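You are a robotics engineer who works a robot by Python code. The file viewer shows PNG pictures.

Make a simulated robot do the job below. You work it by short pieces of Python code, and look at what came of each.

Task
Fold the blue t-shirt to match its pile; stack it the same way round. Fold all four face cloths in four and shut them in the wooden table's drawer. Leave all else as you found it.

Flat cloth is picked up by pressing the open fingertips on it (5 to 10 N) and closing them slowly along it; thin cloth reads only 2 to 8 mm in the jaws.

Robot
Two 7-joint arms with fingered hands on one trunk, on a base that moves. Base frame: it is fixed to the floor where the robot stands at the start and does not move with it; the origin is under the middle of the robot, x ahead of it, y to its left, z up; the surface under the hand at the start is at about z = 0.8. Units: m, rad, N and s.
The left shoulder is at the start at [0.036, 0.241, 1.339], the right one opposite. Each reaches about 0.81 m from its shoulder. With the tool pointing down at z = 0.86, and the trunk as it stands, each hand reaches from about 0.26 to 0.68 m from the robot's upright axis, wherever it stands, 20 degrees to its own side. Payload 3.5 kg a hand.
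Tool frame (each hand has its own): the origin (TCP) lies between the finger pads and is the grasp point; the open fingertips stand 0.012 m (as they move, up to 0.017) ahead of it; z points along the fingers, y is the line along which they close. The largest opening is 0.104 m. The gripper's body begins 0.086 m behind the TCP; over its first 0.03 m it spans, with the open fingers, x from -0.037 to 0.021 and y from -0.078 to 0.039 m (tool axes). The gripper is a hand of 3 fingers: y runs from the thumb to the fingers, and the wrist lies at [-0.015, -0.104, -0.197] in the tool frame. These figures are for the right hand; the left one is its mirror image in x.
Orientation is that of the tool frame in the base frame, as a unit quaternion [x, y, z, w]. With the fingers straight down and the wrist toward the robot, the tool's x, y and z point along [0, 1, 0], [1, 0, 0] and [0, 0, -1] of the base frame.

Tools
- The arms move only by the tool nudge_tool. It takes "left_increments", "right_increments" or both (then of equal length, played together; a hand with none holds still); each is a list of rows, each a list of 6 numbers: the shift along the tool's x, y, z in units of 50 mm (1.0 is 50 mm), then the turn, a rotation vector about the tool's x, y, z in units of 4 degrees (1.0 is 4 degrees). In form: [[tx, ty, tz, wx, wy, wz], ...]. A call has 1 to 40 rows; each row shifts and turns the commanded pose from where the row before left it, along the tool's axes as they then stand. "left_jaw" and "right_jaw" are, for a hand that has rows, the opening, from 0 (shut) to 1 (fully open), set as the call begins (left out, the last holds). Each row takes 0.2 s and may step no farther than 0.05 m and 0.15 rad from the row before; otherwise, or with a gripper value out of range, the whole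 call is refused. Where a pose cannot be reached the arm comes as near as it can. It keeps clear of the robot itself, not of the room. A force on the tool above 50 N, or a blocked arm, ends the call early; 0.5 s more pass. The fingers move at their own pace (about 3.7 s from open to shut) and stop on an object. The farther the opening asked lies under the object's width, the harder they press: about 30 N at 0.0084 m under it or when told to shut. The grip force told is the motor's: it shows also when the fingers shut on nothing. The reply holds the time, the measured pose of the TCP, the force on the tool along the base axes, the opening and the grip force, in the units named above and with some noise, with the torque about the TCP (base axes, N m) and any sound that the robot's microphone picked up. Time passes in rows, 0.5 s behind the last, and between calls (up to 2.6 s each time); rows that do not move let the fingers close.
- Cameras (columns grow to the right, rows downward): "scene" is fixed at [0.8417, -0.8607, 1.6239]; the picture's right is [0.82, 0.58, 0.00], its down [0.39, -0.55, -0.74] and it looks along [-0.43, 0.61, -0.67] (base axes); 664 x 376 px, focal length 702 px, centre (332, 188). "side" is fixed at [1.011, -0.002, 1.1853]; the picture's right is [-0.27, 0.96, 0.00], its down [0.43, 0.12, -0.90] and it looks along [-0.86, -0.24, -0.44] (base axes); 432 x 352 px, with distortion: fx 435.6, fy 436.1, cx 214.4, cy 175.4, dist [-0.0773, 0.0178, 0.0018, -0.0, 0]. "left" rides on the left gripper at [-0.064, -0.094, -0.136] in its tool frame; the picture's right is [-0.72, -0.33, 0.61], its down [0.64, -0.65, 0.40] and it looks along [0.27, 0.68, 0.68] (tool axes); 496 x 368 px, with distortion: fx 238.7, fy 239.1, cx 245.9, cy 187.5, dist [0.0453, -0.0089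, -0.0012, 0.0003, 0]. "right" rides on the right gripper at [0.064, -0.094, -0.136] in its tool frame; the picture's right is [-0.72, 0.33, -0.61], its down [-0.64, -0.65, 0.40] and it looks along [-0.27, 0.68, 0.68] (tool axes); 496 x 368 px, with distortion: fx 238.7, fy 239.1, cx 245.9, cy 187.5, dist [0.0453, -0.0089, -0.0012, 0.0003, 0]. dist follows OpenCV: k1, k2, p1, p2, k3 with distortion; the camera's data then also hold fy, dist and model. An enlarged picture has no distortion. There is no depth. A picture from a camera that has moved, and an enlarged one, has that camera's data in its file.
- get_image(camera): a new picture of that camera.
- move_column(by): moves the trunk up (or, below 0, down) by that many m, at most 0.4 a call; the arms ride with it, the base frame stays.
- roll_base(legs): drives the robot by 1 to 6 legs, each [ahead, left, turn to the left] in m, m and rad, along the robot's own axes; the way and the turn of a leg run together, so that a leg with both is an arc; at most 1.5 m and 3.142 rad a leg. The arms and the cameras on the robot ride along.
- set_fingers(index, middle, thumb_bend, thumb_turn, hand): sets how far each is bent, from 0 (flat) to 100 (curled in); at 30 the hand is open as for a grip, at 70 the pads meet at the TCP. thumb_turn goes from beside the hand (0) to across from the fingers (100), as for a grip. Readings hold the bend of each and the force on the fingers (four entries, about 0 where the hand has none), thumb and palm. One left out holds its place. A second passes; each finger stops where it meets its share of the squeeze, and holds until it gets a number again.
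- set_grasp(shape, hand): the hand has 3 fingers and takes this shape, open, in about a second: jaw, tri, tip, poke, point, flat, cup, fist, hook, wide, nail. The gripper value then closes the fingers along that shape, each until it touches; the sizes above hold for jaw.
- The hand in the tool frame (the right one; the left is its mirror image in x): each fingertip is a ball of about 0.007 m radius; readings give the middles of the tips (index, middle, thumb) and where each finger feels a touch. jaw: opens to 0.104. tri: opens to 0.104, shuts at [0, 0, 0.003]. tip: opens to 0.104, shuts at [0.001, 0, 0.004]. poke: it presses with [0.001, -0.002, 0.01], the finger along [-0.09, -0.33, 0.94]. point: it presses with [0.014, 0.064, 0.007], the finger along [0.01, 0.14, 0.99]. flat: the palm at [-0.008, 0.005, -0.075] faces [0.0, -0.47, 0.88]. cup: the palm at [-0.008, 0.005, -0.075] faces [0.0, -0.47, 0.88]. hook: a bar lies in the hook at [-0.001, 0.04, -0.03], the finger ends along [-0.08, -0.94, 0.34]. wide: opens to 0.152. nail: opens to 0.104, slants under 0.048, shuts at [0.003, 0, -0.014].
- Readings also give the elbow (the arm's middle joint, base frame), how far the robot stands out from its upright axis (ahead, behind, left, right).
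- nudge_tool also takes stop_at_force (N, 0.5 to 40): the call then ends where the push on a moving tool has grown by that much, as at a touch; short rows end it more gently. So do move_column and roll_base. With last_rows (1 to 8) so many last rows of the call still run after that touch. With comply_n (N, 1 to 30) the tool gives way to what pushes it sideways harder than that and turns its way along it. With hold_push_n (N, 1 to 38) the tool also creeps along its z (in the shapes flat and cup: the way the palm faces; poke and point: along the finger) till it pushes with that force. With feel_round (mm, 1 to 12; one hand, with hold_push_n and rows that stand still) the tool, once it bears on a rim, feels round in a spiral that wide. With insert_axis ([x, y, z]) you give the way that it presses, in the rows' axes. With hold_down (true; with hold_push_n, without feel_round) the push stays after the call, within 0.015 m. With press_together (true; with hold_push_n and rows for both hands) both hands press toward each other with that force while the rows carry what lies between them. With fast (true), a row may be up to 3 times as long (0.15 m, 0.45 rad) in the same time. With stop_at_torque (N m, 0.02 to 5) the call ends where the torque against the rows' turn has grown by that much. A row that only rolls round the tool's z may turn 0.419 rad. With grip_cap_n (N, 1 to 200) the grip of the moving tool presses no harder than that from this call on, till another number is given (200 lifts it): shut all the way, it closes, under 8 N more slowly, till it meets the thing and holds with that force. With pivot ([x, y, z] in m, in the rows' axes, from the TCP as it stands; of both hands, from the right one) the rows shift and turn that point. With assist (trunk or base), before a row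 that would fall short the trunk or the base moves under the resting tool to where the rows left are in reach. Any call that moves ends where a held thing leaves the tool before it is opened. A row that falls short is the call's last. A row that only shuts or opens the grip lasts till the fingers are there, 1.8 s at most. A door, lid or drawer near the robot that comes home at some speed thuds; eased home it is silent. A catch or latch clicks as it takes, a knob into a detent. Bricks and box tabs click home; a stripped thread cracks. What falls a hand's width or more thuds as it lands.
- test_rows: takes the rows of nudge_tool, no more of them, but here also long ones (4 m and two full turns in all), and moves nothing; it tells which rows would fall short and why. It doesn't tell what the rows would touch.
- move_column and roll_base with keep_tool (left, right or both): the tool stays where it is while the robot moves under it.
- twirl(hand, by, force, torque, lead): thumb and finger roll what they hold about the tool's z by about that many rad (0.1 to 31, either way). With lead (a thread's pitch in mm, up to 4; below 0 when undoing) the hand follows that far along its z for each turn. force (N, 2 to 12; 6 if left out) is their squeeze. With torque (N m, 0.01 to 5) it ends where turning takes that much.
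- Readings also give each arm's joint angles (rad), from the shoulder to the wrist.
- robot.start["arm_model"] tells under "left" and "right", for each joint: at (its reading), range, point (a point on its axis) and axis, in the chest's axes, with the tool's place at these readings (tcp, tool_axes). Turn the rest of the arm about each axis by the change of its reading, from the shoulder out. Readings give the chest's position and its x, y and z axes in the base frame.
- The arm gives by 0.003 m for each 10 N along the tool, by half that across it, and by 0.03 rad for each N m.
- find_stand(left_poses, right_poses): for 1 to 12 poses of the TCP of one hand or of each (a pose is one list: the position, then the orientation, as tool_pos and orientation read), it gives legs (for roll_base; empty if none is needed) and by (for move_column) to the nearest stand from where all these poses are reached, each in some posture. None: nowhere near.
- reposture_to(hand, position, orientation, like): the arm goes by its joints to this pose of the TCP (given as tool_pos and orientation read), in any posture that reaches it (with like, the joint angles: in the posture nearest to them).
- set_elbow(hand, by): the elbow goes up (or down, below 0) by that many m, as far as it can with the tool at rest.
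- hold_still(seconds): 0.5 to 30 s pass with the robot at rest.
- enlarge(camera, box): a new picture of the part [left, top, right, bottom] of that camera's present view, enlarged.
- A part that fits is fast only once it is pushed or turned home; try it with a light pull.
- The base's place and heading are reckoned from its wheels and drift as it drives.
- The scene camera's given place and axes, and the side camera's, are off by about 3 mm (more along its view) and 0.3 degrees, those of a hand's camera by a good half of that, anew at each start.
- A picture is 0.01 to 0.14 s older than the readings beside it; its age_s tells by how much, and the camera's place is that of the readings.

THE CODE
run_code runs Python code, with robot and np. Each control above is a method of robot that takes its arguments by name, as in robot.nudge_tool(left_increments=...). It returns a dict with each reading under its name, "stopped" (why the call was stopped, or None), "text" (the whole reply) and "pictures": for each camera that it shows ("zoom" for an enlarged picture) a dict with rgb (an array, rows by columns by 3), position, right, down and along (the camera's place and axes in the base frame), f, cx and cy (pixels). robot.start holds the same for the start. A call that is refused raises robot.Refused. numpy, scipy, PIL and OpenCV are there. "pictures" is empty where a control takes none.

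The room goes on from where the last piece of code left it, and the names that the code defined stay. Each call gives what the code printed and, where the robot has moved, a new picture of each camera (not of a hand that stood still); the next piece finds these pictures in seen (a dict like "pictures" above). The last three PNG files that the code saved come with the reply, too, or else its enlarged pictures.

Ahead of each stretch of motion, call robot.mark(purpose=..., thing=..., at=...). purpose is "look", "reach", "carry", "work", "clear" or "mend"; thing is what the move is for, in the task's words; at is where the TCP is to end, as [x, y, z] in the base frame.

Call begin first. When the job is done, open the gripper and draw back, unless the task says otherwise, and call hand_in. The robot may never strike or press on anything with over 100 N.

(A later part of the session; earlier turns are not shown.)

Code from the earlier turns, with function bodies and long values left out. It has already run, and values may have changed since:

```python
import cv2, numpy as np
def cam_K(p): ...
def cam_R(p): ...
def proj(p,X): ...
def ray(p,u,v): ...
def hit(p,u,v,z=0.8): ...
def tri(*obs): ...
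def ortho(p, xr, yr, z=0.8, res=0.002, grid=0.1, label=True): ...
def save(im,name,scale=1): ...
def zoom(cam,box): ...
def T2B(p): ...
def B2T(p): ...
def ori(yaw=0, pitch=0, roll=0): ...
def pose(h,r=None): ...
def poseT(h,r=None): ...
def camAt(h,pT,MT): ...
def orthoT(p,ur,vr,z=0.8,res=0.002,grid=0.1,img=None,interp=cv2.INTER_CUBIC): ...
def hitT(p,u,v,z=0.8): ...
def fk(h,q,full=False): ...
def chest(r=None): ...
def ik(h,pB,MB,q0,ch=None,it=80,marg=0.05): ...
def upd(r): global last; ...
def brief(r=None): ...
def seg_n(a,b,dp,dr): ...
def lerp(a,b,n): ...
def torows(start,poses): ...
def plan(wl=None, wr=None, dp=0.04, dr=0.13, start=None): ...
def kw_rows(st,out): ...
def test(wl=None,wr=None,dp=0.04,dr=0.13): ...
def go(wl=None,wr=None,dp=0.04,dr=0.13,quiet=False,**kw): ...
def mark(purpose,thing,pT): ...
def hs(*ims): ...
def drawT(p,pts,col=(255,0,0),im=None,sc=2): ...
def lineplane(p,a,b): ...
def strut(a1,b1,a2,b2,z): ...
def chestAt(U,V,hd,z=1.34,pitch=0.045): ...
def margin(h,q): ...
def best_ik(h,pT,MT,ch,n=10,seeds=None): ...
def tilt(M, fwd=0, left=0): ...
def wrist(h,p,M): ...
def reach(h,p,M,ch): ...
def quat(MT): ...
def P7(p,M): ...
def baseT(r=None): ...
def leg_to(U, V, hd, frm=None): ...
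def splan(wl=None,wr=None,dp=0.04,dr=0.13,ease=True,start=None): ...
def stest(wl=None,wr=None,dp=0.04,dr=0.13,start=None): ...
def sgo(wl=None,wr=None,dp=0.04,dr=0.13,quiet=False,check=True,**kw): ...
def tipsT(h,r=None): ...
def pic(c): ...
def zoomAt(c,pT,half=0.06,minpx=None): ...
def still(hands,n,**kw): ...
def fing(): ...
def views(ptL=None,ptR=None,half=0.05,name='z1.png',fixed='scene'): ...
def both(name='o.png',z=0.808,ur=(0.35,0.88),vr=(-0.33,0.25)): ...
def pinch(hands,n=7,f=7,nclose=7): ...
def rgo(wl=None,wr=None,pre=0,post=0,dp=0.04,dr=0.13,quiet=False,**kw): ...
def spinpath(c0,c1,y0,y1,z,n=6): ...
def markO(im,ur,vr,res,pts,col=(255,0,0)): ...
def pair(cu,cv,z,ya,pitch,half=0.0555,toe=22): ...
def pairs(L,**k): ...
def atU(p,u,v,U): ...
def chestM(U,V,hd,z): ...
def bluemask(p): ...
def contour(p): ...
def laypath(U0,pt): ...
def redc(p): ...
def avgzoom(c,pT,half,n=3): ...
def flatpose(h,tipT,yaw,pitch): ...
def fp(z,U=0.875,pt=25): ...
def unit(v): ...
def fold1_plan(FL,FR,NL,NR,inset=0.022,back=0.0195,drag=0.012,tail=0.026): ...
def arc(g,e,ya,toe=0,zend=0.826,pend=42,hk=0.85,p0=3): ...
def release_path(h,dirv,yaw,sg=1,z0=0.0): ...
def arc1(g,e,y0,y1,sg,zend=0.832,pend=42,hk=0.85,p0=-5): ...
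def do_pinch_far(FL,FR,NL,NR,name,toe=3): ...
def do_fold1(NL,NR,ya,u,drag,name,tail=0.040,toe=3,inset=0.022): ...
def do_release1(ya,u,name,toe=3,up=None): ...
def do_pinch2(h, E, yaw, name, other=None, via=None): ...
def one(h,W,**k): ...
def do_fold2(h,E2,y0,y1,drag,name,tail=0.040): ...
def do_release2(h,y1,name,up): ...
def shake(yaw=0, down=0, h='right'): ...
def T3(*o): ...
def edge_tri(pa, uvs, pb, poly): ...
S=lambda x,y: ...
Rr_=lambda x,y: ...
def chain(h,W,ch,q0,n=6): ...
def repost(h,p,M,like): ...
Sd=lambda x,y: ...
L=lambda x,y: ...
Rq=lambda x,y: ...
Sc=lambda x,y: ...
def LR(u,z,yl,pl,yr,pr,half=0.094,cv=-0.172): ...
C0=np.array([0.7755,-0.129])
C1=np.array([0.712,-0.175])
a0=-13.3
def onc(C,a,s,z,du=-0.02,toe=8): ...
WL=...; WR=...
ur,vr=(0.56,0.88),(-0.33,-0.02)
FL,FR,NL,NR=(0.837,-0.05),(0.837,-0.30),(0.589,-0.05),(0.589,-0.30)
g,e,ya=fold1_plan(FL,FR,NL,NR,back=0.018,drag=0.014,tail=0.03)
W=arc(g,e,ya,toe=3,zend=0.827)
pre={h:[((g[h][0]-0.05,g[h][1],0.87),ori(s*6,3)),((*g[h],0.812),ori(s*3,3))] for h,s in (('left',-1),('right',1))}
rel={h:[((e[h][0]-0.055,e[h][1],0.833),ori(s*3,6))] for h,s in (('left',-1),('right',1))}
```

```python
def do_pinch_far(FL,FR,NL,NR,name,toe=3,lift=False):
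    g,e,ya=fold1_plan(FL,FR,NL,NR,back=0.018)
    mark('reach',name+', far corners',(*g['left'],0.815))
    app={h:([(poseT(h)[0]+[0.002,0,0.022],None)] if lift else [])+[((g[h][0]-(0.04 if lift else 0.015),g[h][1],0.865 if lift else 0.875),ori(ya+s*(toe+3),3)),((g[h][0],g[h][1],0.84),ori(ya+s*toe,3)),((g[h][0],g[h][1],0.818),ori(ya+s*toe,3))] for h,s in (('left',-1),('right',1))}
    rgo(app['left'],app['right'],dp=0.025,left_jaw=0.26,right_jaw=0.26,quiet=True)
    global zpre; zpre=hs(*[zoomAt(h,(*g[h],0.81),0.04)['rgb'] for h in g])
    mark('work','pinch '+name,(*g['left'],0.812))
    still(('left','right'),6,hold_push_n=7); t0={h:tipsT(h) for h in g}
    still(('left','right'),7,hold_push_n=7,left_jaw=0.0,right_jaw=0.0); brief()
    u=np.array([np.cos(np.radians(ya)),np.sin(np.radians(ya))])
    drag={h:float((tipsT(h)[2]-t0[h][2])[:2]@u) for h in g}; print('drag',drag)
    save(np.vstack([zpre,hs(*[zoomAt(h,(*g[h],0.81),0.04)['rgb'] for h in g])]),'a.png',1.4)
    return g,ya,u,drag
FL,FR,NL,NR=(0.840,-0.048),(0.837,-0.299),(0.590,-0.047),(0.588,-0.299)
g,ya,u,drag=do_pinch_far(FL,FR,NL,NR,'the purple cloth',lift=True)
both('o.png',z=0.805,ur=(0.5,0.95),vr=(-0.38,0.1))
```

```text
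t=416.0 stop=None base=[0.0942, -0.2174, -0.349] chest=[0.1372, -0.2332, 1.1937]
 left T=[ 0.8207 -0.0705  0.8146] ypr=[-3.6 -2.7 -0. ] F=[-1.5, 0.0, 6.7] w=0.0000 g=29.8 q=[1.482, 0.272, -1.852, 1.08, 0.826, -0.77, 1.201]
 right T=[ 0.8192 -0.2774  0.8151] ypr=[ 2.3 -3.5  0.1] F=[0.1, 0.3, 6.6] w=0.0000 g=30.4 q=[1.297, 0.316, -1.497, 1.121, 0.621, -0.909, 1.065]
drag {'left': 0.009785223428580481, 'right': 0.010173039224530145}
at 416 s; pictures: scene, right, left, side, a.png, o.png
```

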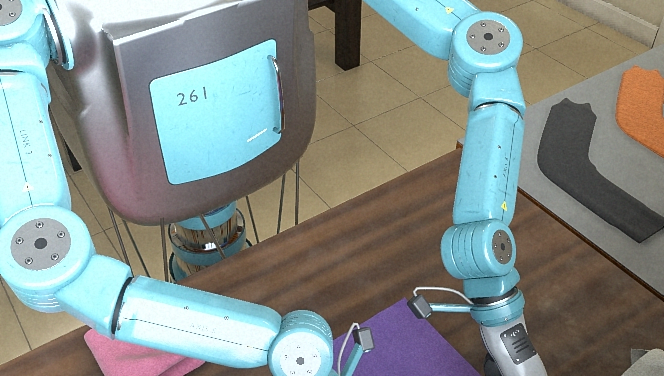

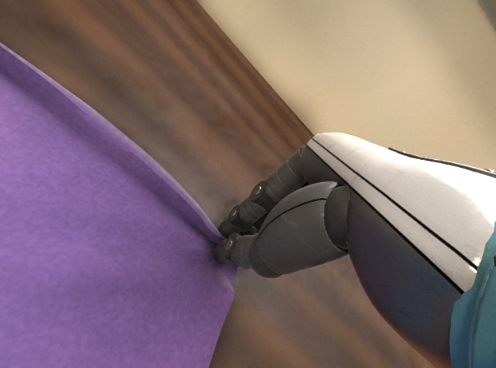

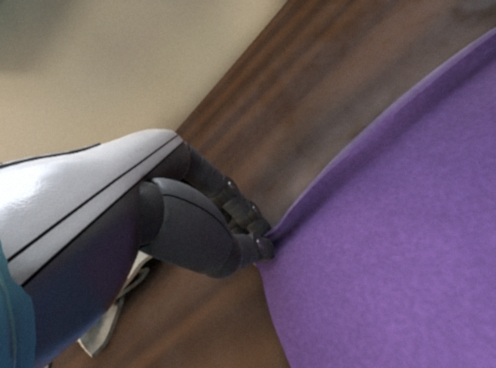

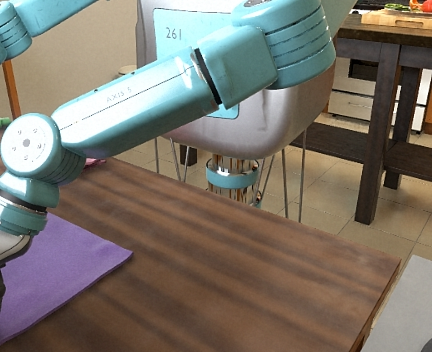

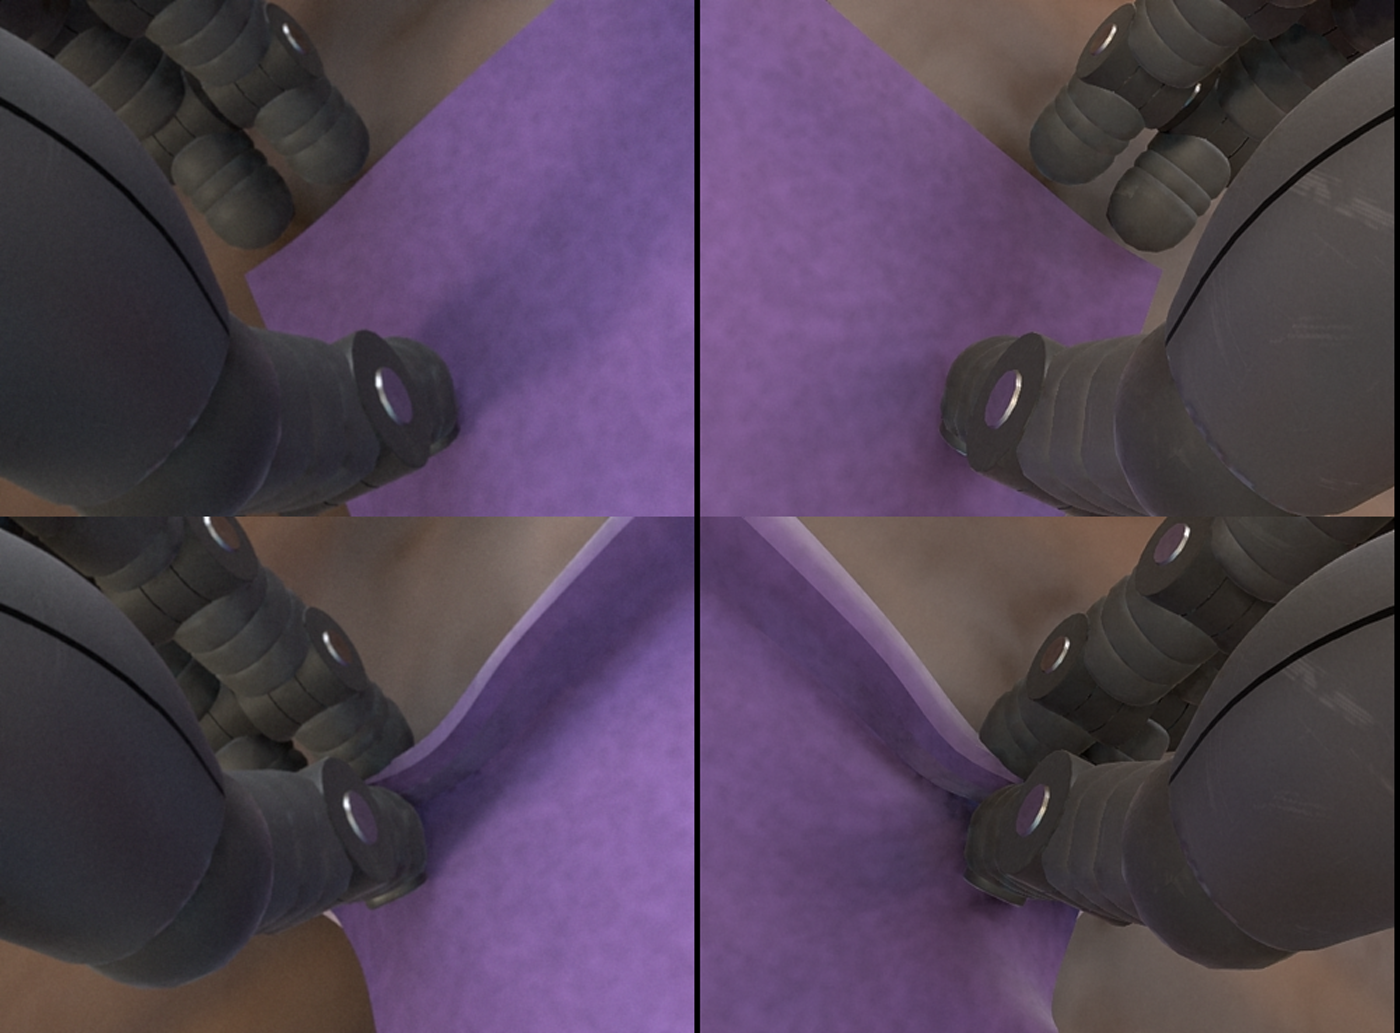

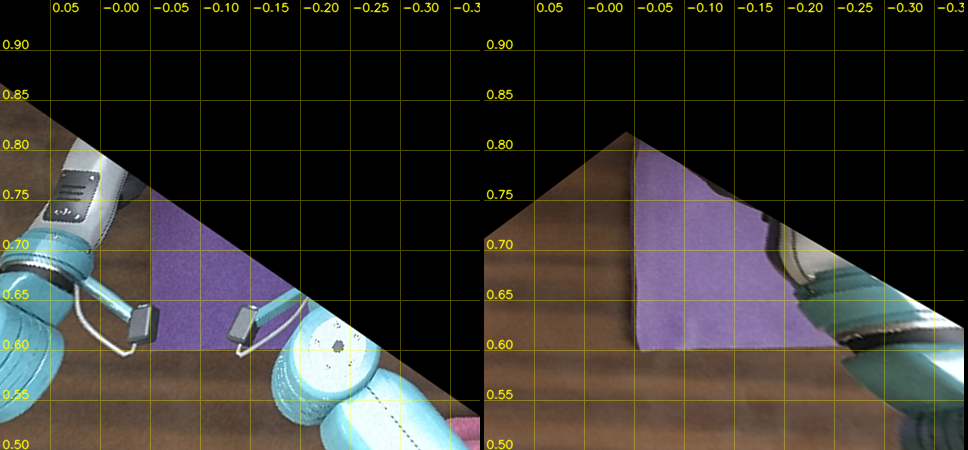

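```python
drag={'left':0.005,'right':0.007}
do_fold1(NL,NR,ya,u,drag,'the purple cloth',tail=0.029)
pL,pR=poseT('left')[0],poseT('right')[0]
save(np.vstack([hs(zoomAt('side',pL,0.05)['rgb'],zoomAt('side',pR,0.05)['rgb']),np.pad(hs(zoomAt('left',pL,0.05)['rgb'],zoomAt('right',pR,0.05)['rgb'])[:,:872],((0,0),(0,0),(0,0)))]),'a.png',1.6)
```

```text
t=419.5 stop=None base=[0.0942, -0.2174, -0.349] chest=[0.1385, -0.2338, 1.1931]
 left T=[ 0.6239 -0.069   0.8255] ypr=[ -3.4 -42.2  -0.2] F=[-2.8, -0.2, -1.3] w=0.0000 g=30.0 q=[1.161, 0.536, -2.107, 2.009, -0.613, -1.646, 2.021]
 right T=[ 0.6242 -0.2784  0.8254] ypr=[  2.2 -41.5   0.3] F=[2.5, -1.0, -0.3] w=0.0000 g=29.7 q=[0.92, 0.623, -1.812, 2.018, -0.724, -1.52, 1.838]
at 420 s; pictures: scene, right, left, side, a.png
```

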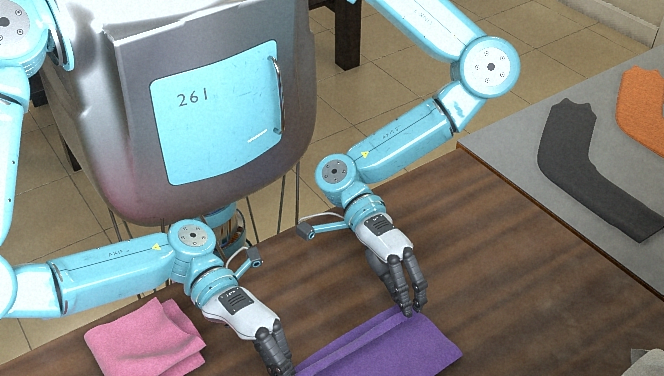

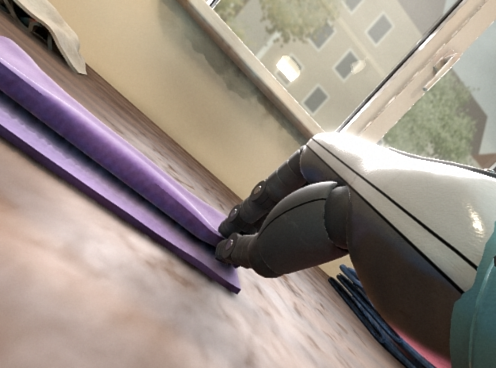

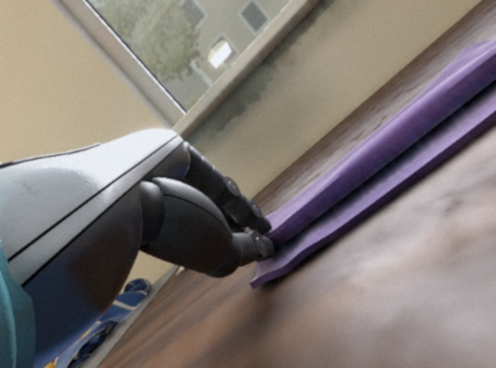

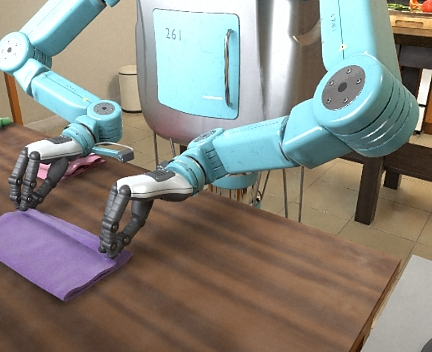

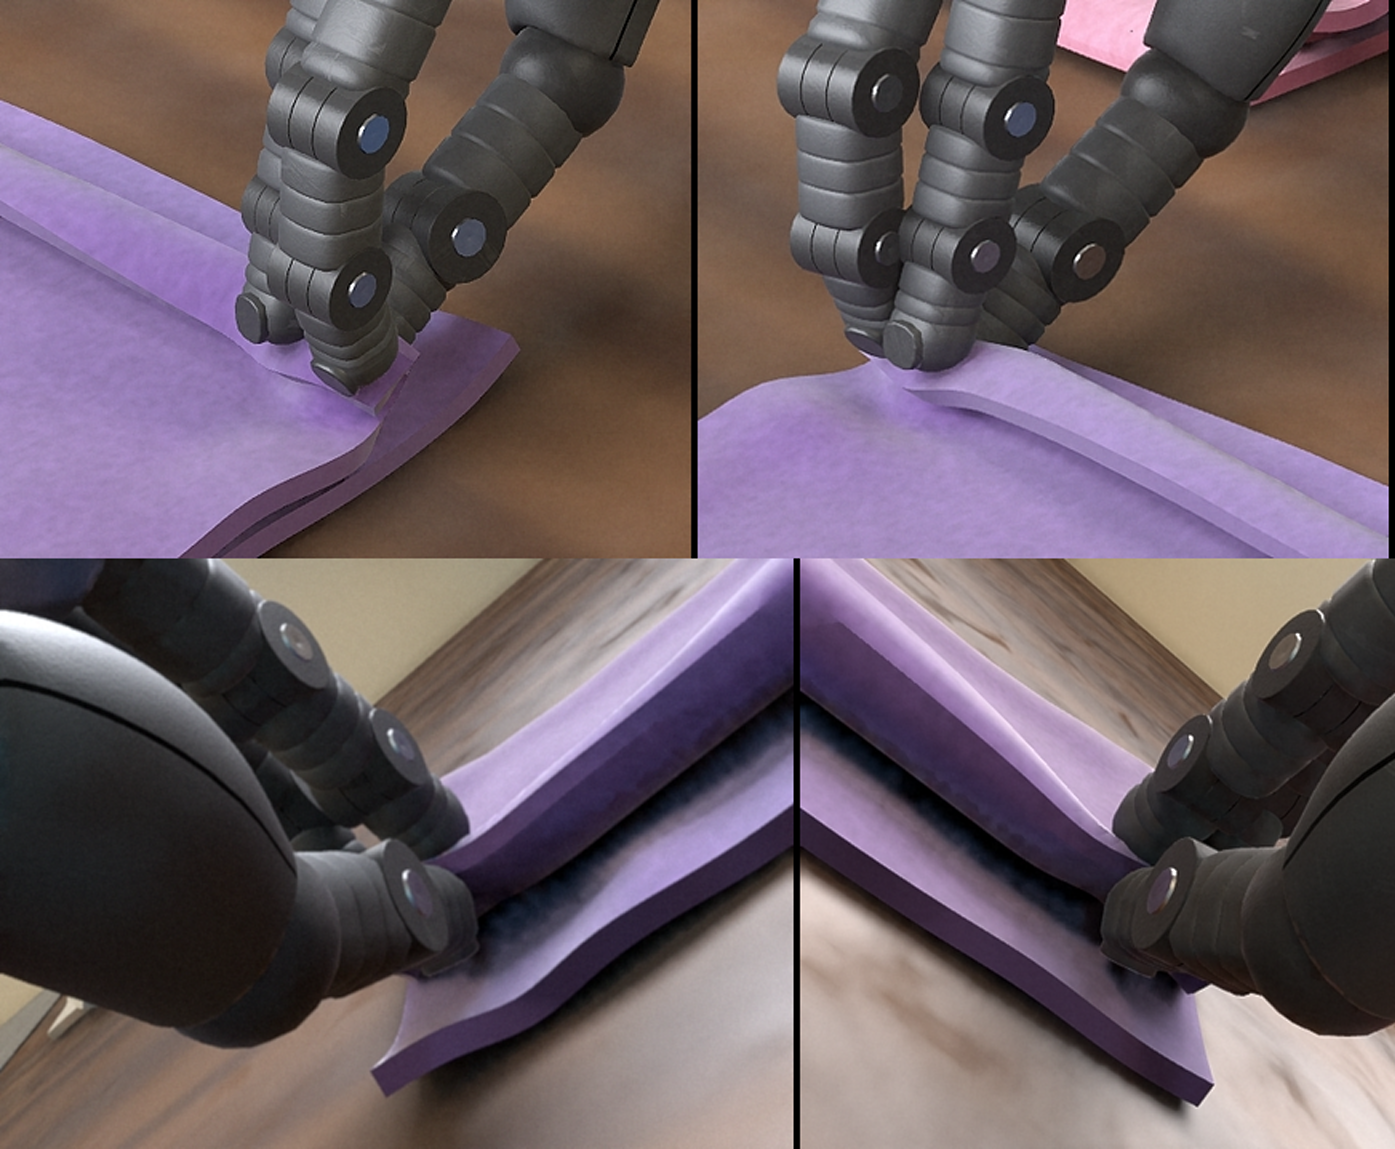

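```python
up={'left':((0.60,0.02,0.94),ori(-25,5)),'right':((0.60,-0.25,0.94),ori(25,5))}
zs=do_release1(ya,u,'the purple cloth',up=up)
ur,vr=(0.55,0.78),(-0.34,-0.01)
save(np.vstack([hs(orthoT(pic('left'),ur,vr,z=0.809,res=0.0005,grid=0.02),orthoT(pic('right'),ur,vr,z=0.809,res=0.0005,grid=0.02)),hs(orthoT(pic('scene'),ur,vr,z=0.809,res=0.0005,grid=0.02),orthoT(pic('side'),ur,vr,z=0.809,res=0.0005,grid=0.02))]),'o.png')
save(hs(zoomAt('side',[0.65,-0.05,0.81],0.05)['rgb'],zoomAt('right',[0.63,-0.28,0.81],0.06)['rgb']),'a.png',1.6)
```

```text
t=426.1 stop=None base=[0.0942, -0.2174, -0.349] chest=[0.1384, -0.2336, 1.1936]
 left T=[0.6008 0.0207 0.94  ] ypr=[-25.   -4.7  -0.2] F=[-0.2, -0.3, -0.2] w=0.0353 g=0.1 q=[1.689, 1.15, -1.81, 2.354, 0.761, -0.93, 1.044]
 right T=[ 0.6007 -0.2495  0.9402] ypr=[25.  -4.8  0. ] F=[0.4, 0.0, -0.3] w=0.0354 g=0.0 q=[1.363, 0.73, -1.447, 2.293, 0.648, -1.333, 1.157]
at 426 s; pictures: scene, right, left, side, o.png, a.png
```

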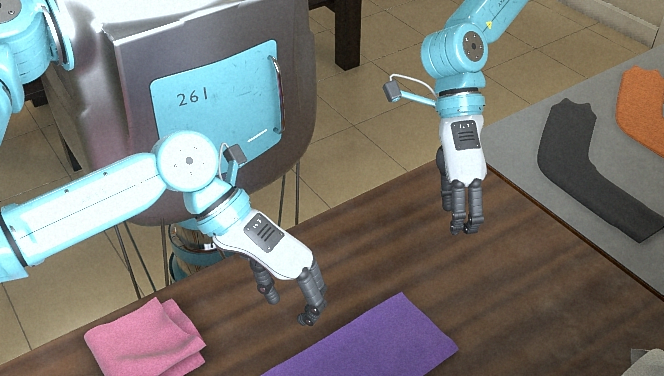

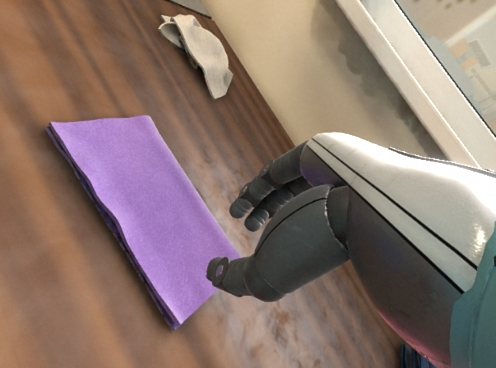

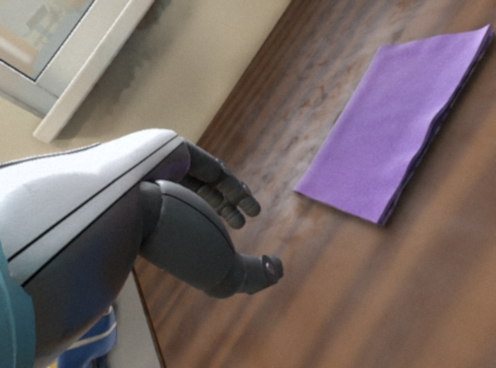

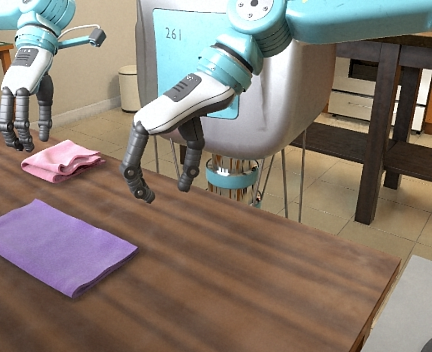

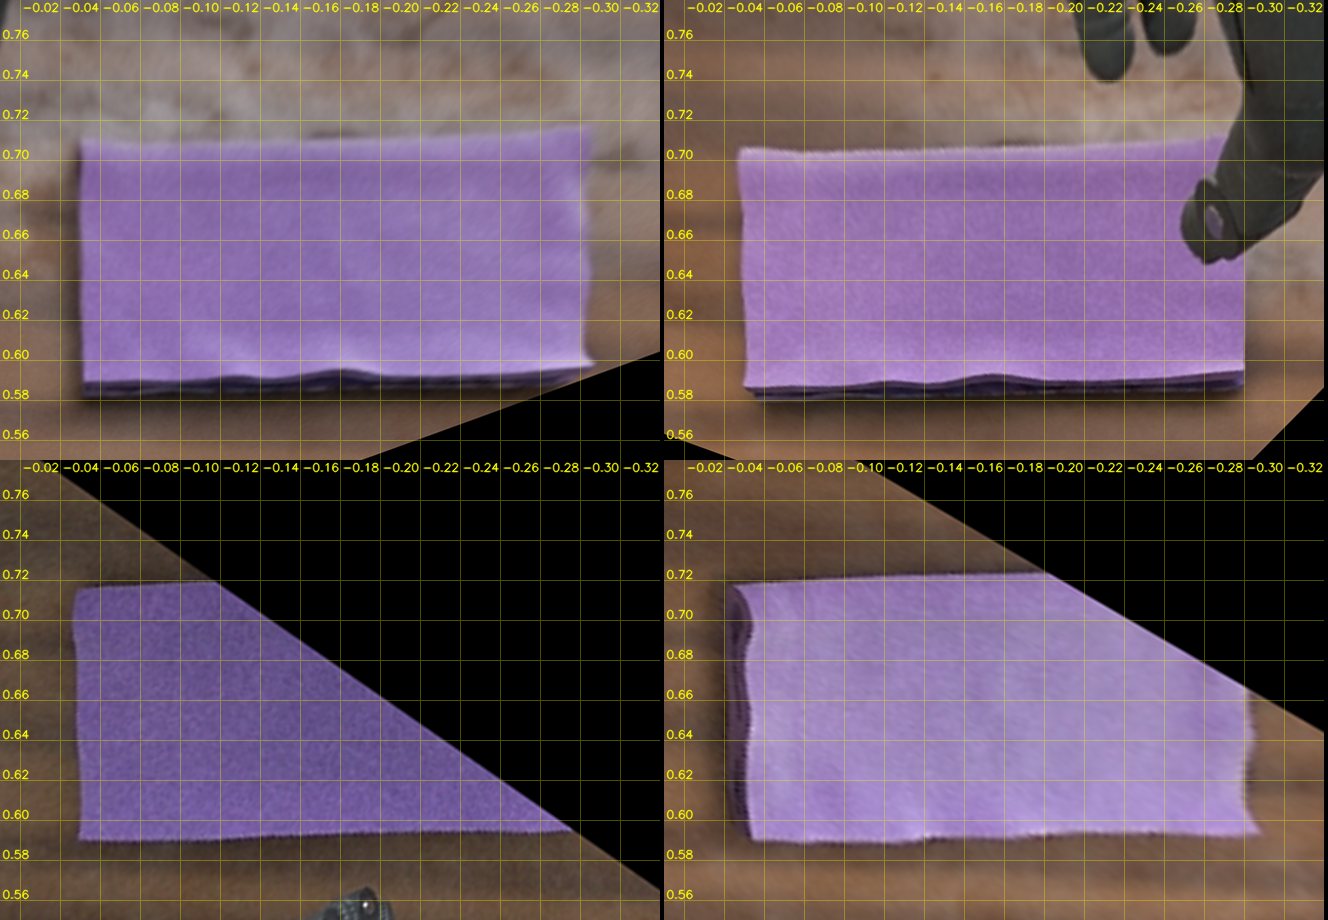

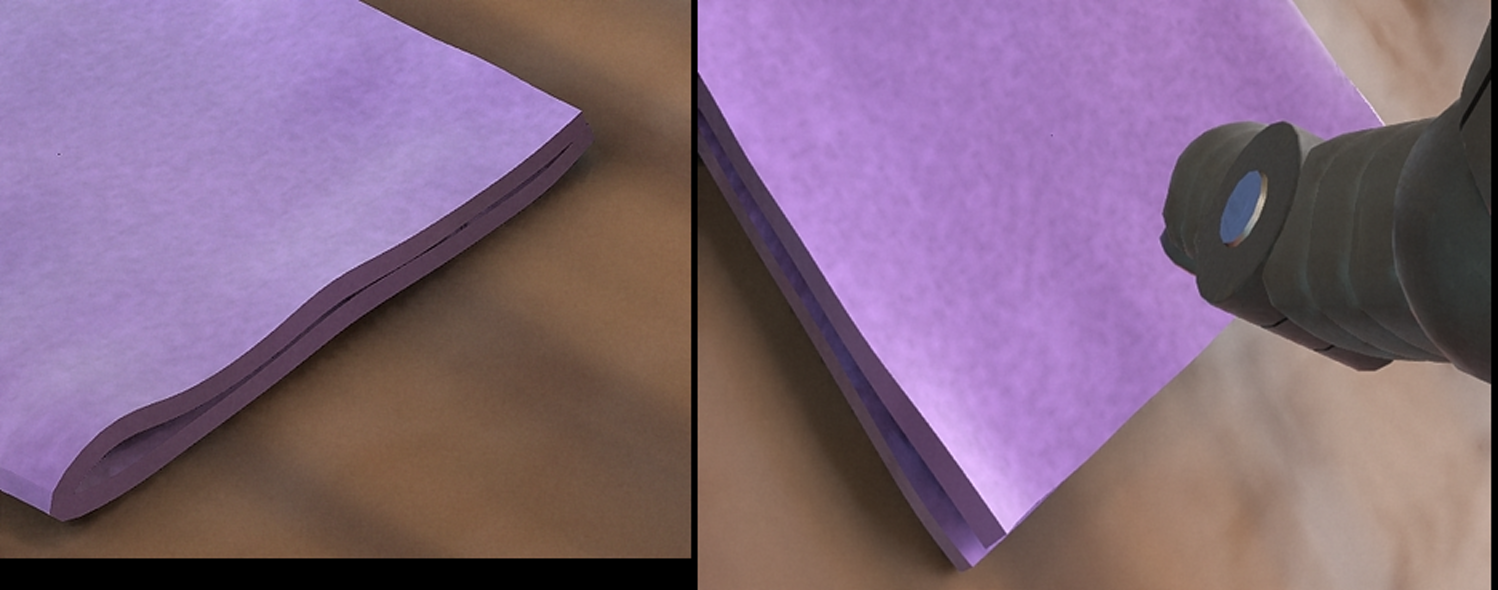

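```python
other=[((0.64,0.10,0.95),ori(-20,5)),((0.68,0.15,0.955),ori(-15,5)),((0.69,0.16,0.955),ori(-15,5))]
d2=do_pinch2('right',(0.642,-0.050),91,'the purple cloth',other=other,via=((0.625,-0.14,0.90),ori(70,0)))
save(hs(zoomAt('side',[0.65,-0.07,0.82],0.05)['rgb'],zoomAt('right',[0.64,-0.066,0.815],0.04)['rgb']),'a.png',1.6)
ur,vr=(0.55,0.78),(-0.34,-0.01)
save(hs(orthoT(pic('scene'),ur,vr,z=0.809,res=0.0005,grid=0.02),orthoT(pic('side'),ur,vr,z=0.809,res=0.0005,grid=0.02)),'o.png')
```

```text
t=428.9 stop=None base=[0.0942, -0.2174, -0.349] chest=[0.1385, -0.2337, 1.1933]
 left T=[0.6893 0.1601 0.955 ] ypr=[-15.1  -5.3  -0. ] F=[-0.3, -0.1, -0.1] w=0.0353 g=0.0 q=[1.773, 1.286, -1.812, 1.941, 1.134, -0.738, 0.592]
 right T=[ 0.6417 -0.0653  0.82  ] ypr=[90.9  4.7 -0.1] F=[0.3, -0.3, 0.5] w=0.0263 g=0.0 q=[1.351, 0.007, -1.588, 1.086, 1.573, -0.902, -0.607]
t=433.0 stop=None base=[0.0943, -0.2174, -0.349] chest=[0.1381, -0.2336, 1.1933]
 left T=[0.6887 0.16   0.955 ] ypr=[-15.   -5.3  -0. ] F=[0.0, 0.0, 0.1] w=0.0353 g=0.0 q=[1.773, 1.286, -1.812, 1.943, 1.131, -0.738, 0.595]
 right T=[ 0.6422 -0.066   0.8136] ypr=[91.2  4.7 -0.3] F=[1.4, 0.4, 8.1] w=0.0039 g=30.5 q=[1.335, 0.002, -1.585, 1.068, 1.571, -0.897, -0.634]
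drag 0.010306262278911446 bend [70.0, 70.0, 68.0, 100.0]
at 433 s; pictures: scene, right, left, side, a.png, o.png
```

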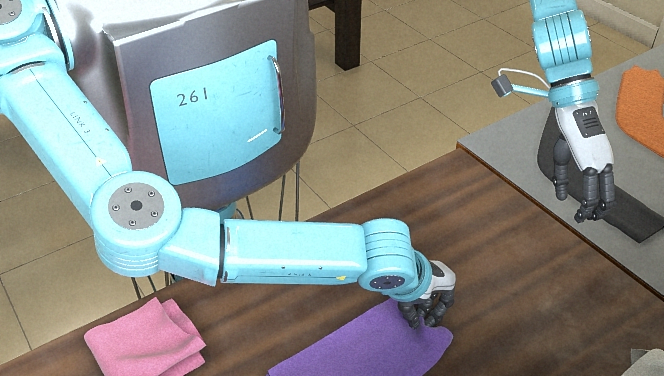

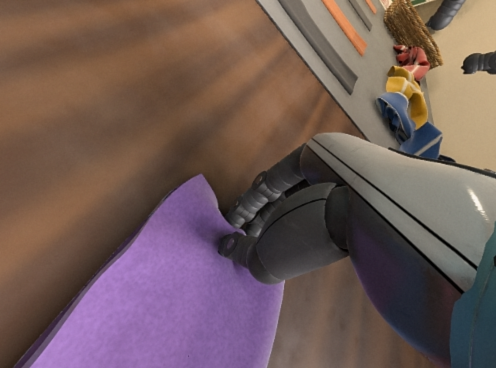

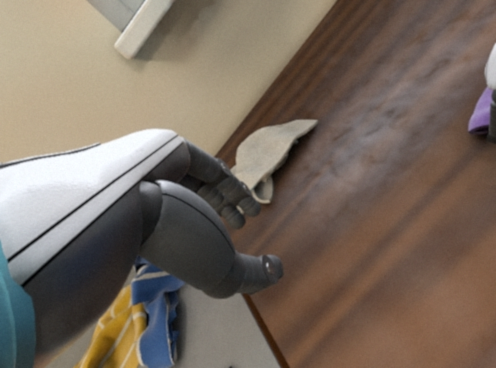

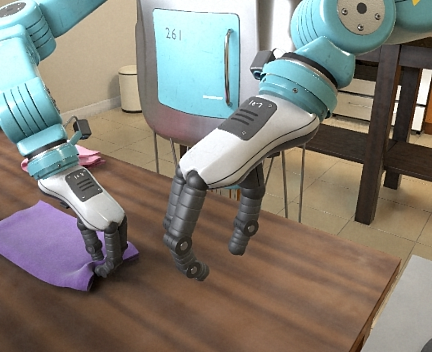

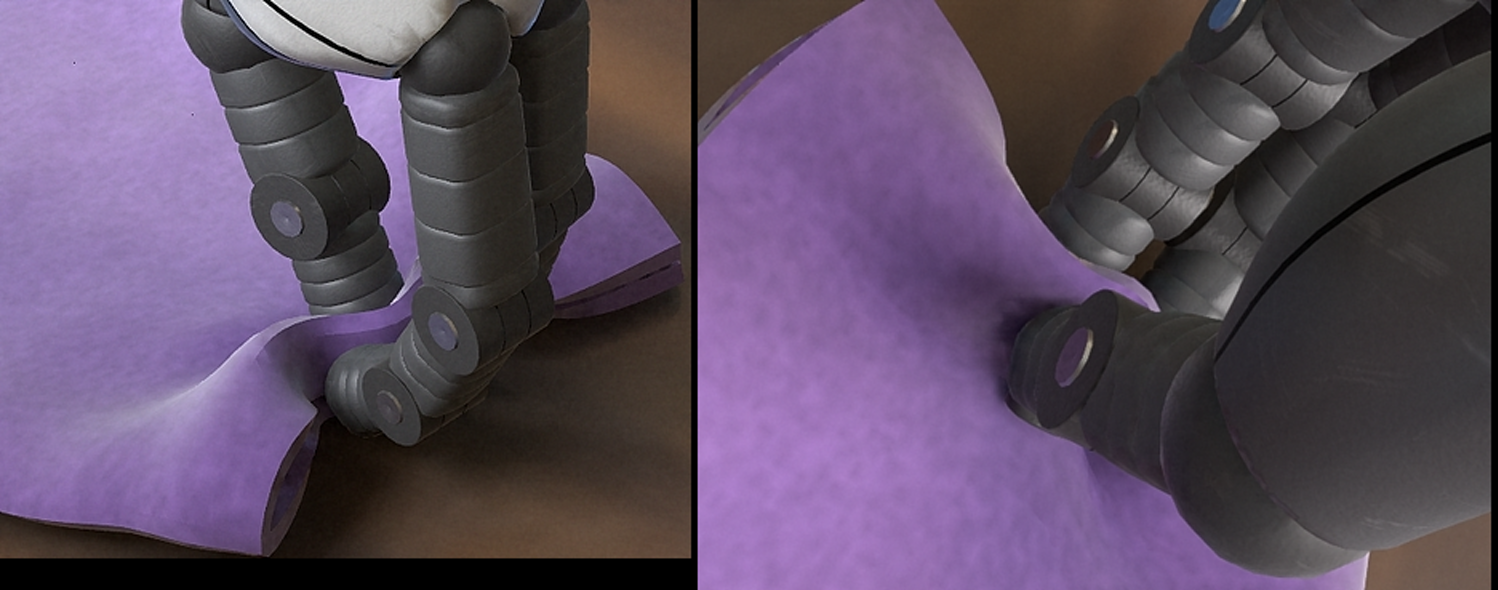

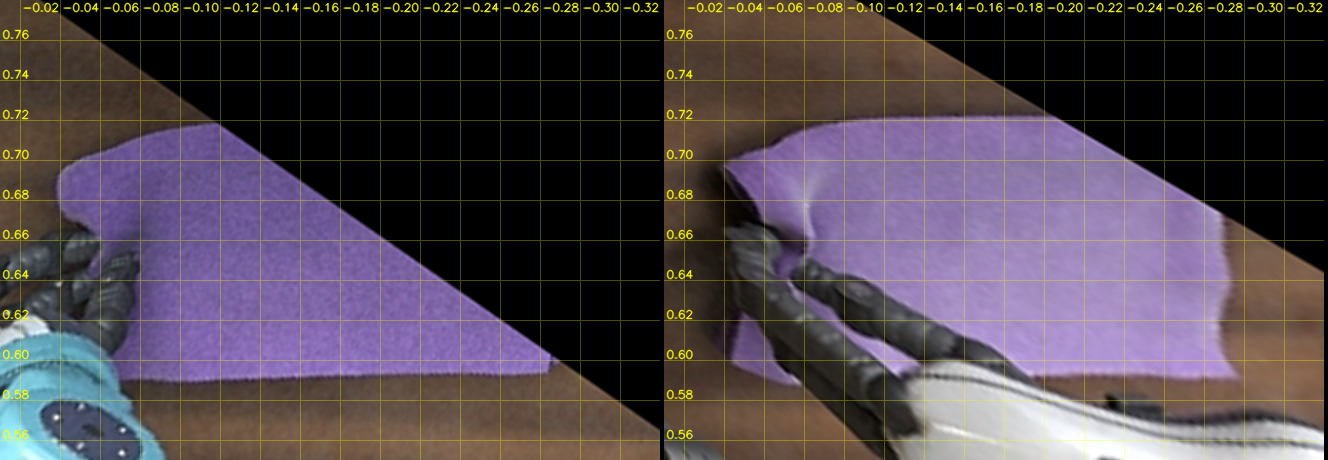

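```python
do_fold2('right',(0.646,-0.300),91,91,0.011,'the purple cloth',tail=0.038)
pR=poseT('right')[0]
save(hs(zoomAt('side',pR+[0,0.03,0],0.09)['rgb'],zoomAt('right',pR,0.07)['rgb']),'a.png',1.8)
save(hs(orthoT(pic('scene'),ur,vr,z=0.812,res=0.0005,grid=0.02),orthoT(pic('side'),ur,vr,z=0.812,res=0.0005,grid=0.02)),'o.png')
```

```text
t=436.6 stop=None base=[0.0942, -0.2174, -0.349] chest=[0.1385, -0.2338, 1.1931]
 left T=[0.6891 0.16   0.9552] ypr=[-15.   -5.3  -0. ] F=[-0.3, -0.3, 0.2] w=0.0353 g=0.0 q=[1.775, 1.288, -1.812, 1.943, 1.133, -0.74, 0.593]
 right T=[ 0.6451 -0.252   0.8334] ypr=[ 90.6 -41.7   0.2] F=[2.3, -1.0, -0.4] w=0.0000 g=29.8 q=[0.82, 0.567, -0.944, 1.161, 2.353, -1.114, -1.737]
at 437 s; pictures: scene, right, side, a.png, o.png
```

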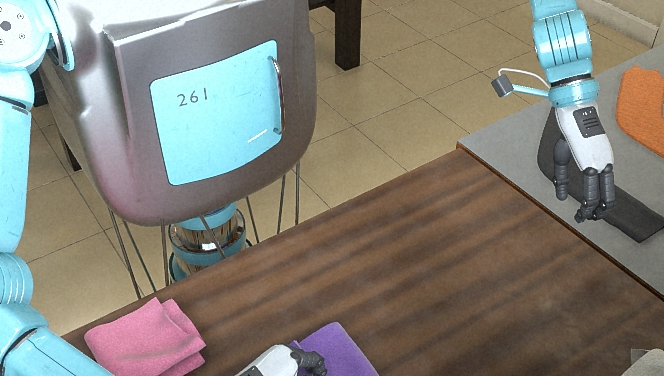

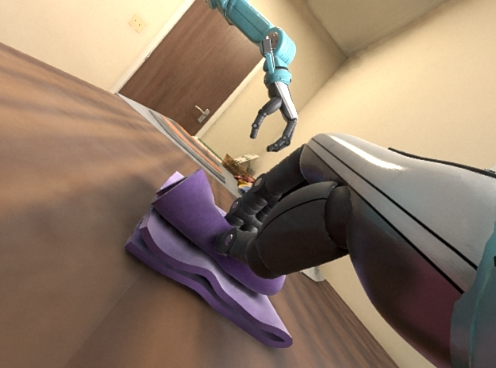

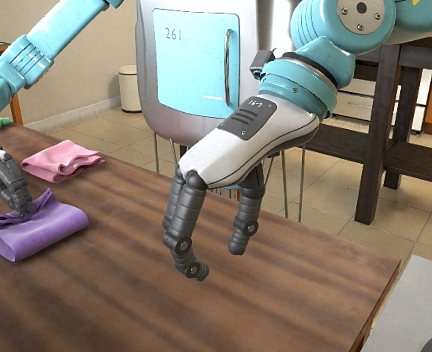

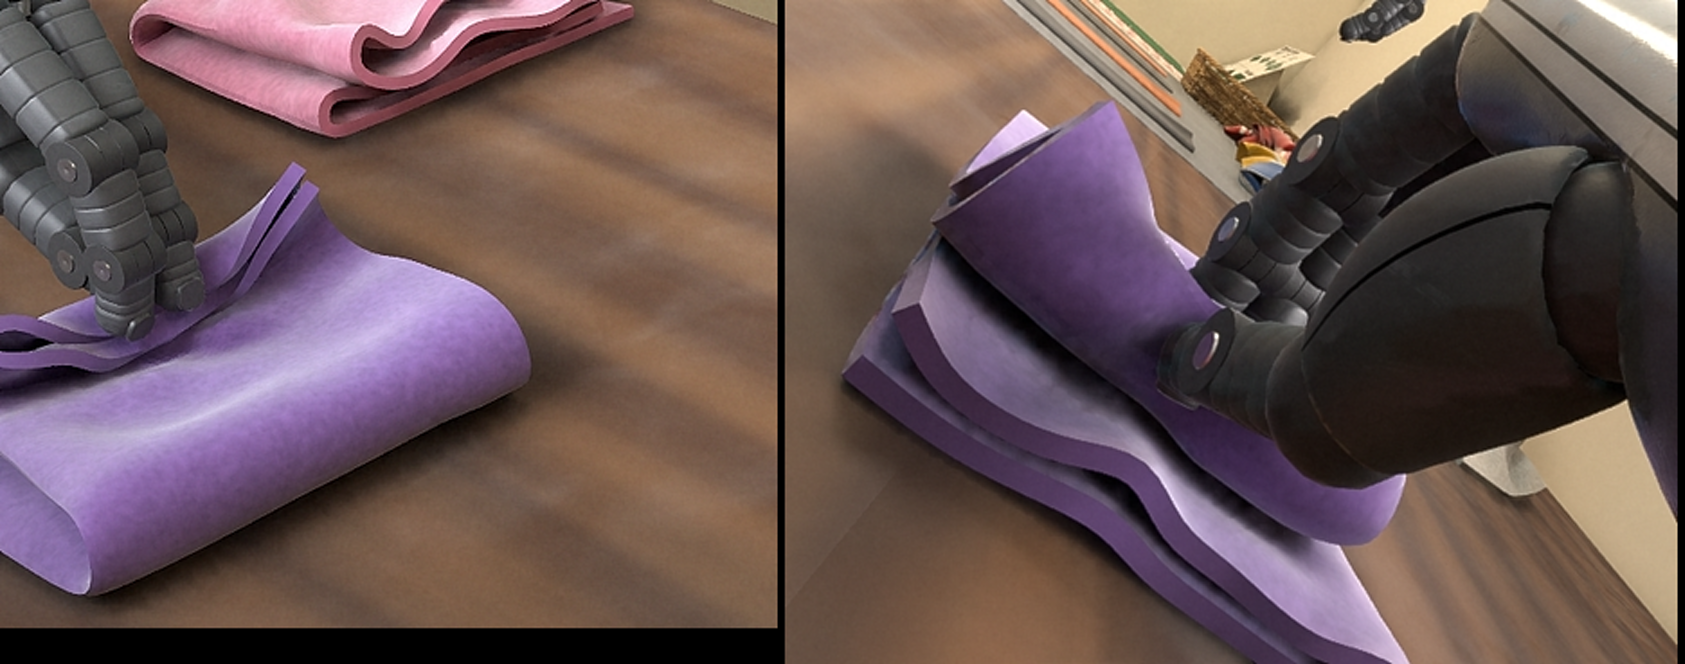

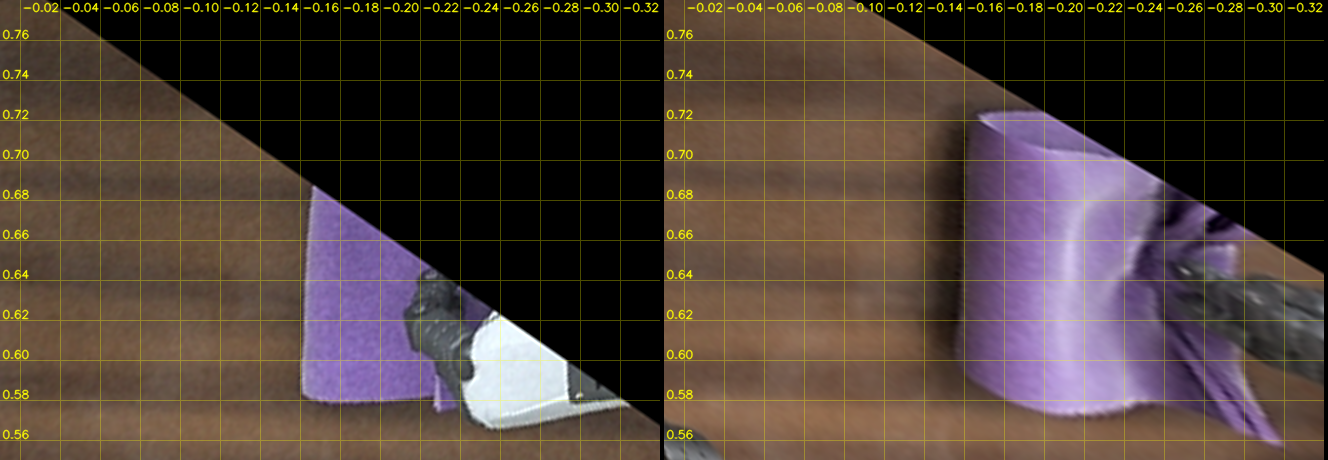

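```python
do_release2('right',91,'the purple cloth',((0.63,-0.30,0.95),ori(40,5)))
save(hs(zoomAt('side',[0.65,-0.22,0.82],0.09)['rgb'],zoomAt('right',[0.65,-0.22,0.82],0.10)['rgb']),'a.png',1.8)
```

```text
t=442.1 stop=None base=[0.0942, -0.2174, -0.349] chest=[0.1386, -0.2337, 1.1934]
 left T=[0.6892 0.1601 0.955 ] ypr=[-15.1  -5.2  -0.1] F=[-0.6, -0.2, 0.0] w=0.0353 g=0.1 q=[1.773, 1.286, -1.812, 1.943, 1.131, -0.738, 0.595]
 right T=[ 0.6302 -0.2995  0.9504] ypr=[40.3 -5.  -0.3] F=[0.9, -0.3, -0.7] w=0.0386 g=0.1 q=[1.29, 0.93, -1.274, 2.175, 0.96, -1.037, 0.581]
at 442 s; pictures: scene, right, side, a.png
```

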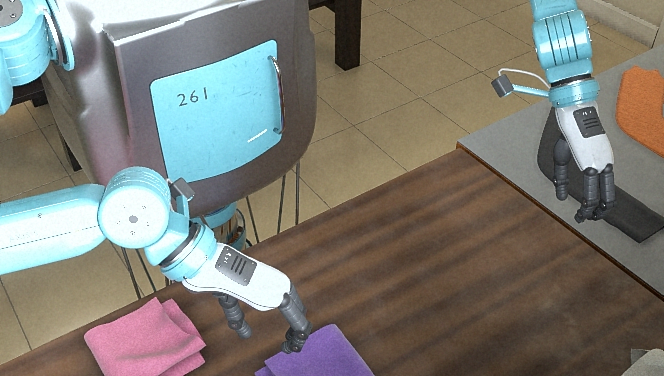

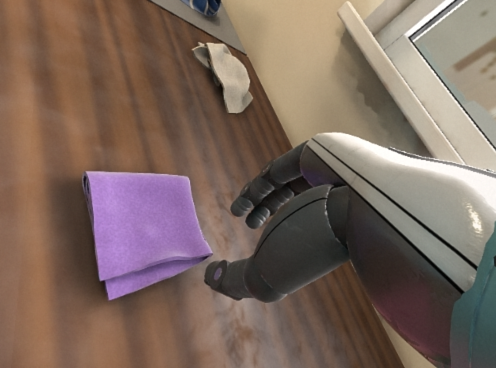

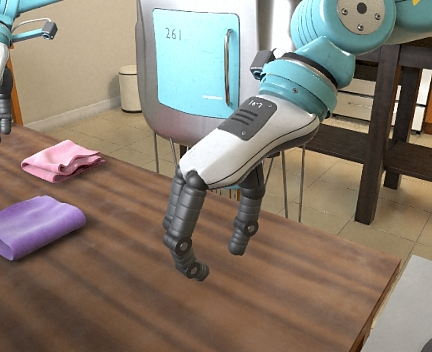

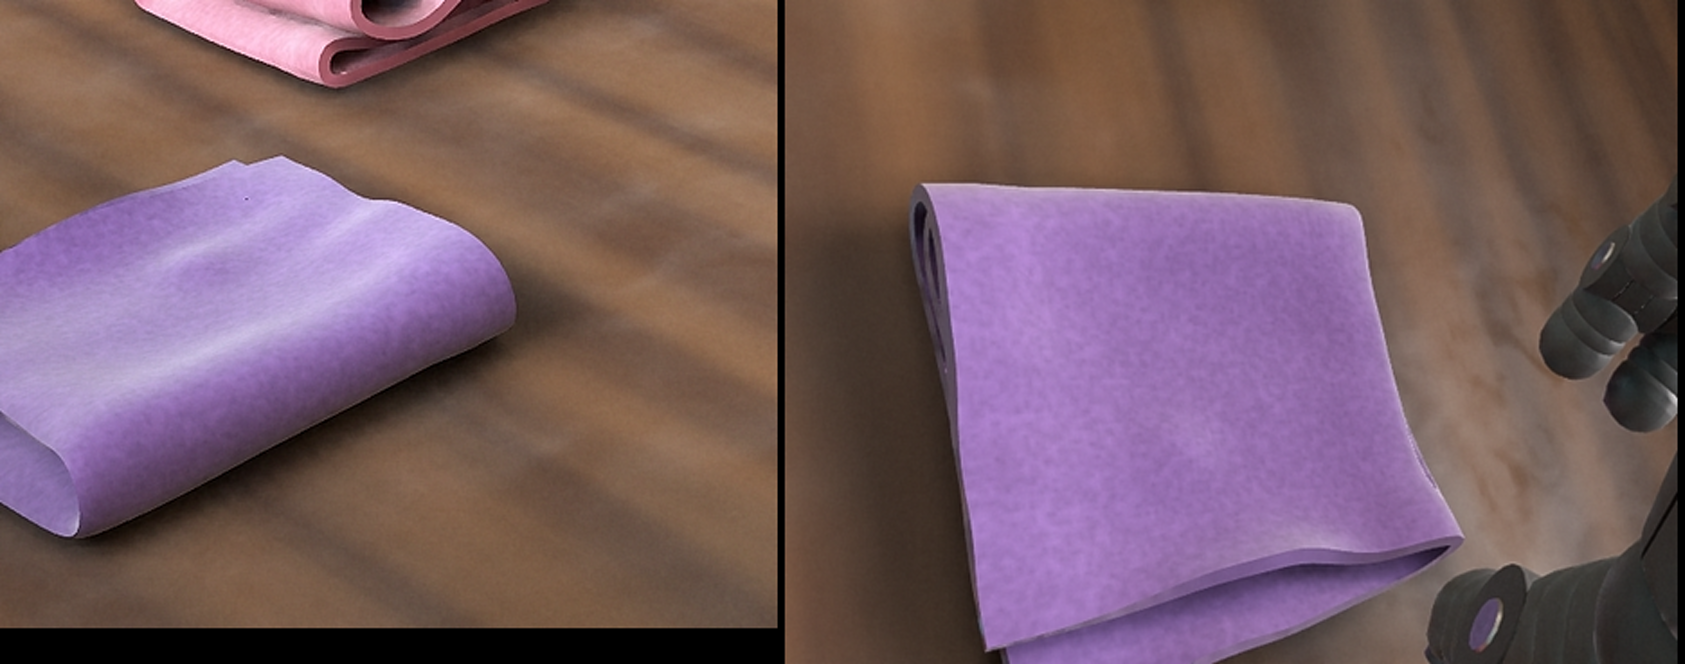

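```python
z1=avgzoom('right',[0.65,-0.27,0.815],0.075)
save(hs(z1['rgb'],(orthoT(z1,(0.56,0.745),(-0.33,-0.145),z=0.815,res=0.0005,grid=0.02))),'a.png',1.8)
bl=avgzoom('left',[0.95,0.10,0.82],0.11); br=avgzoom('right',[0.95,0.10,0.82],0.12)
save(hs(bl['rgb'],br['rgb']),'b.png',1.9)
save(zoomAt('scene',[0.88,0.17,0.82],0.06)['rgb'],'c.png',1.2)
```

```text
at 442 s; pictures: a.png, b.png, c.png
```

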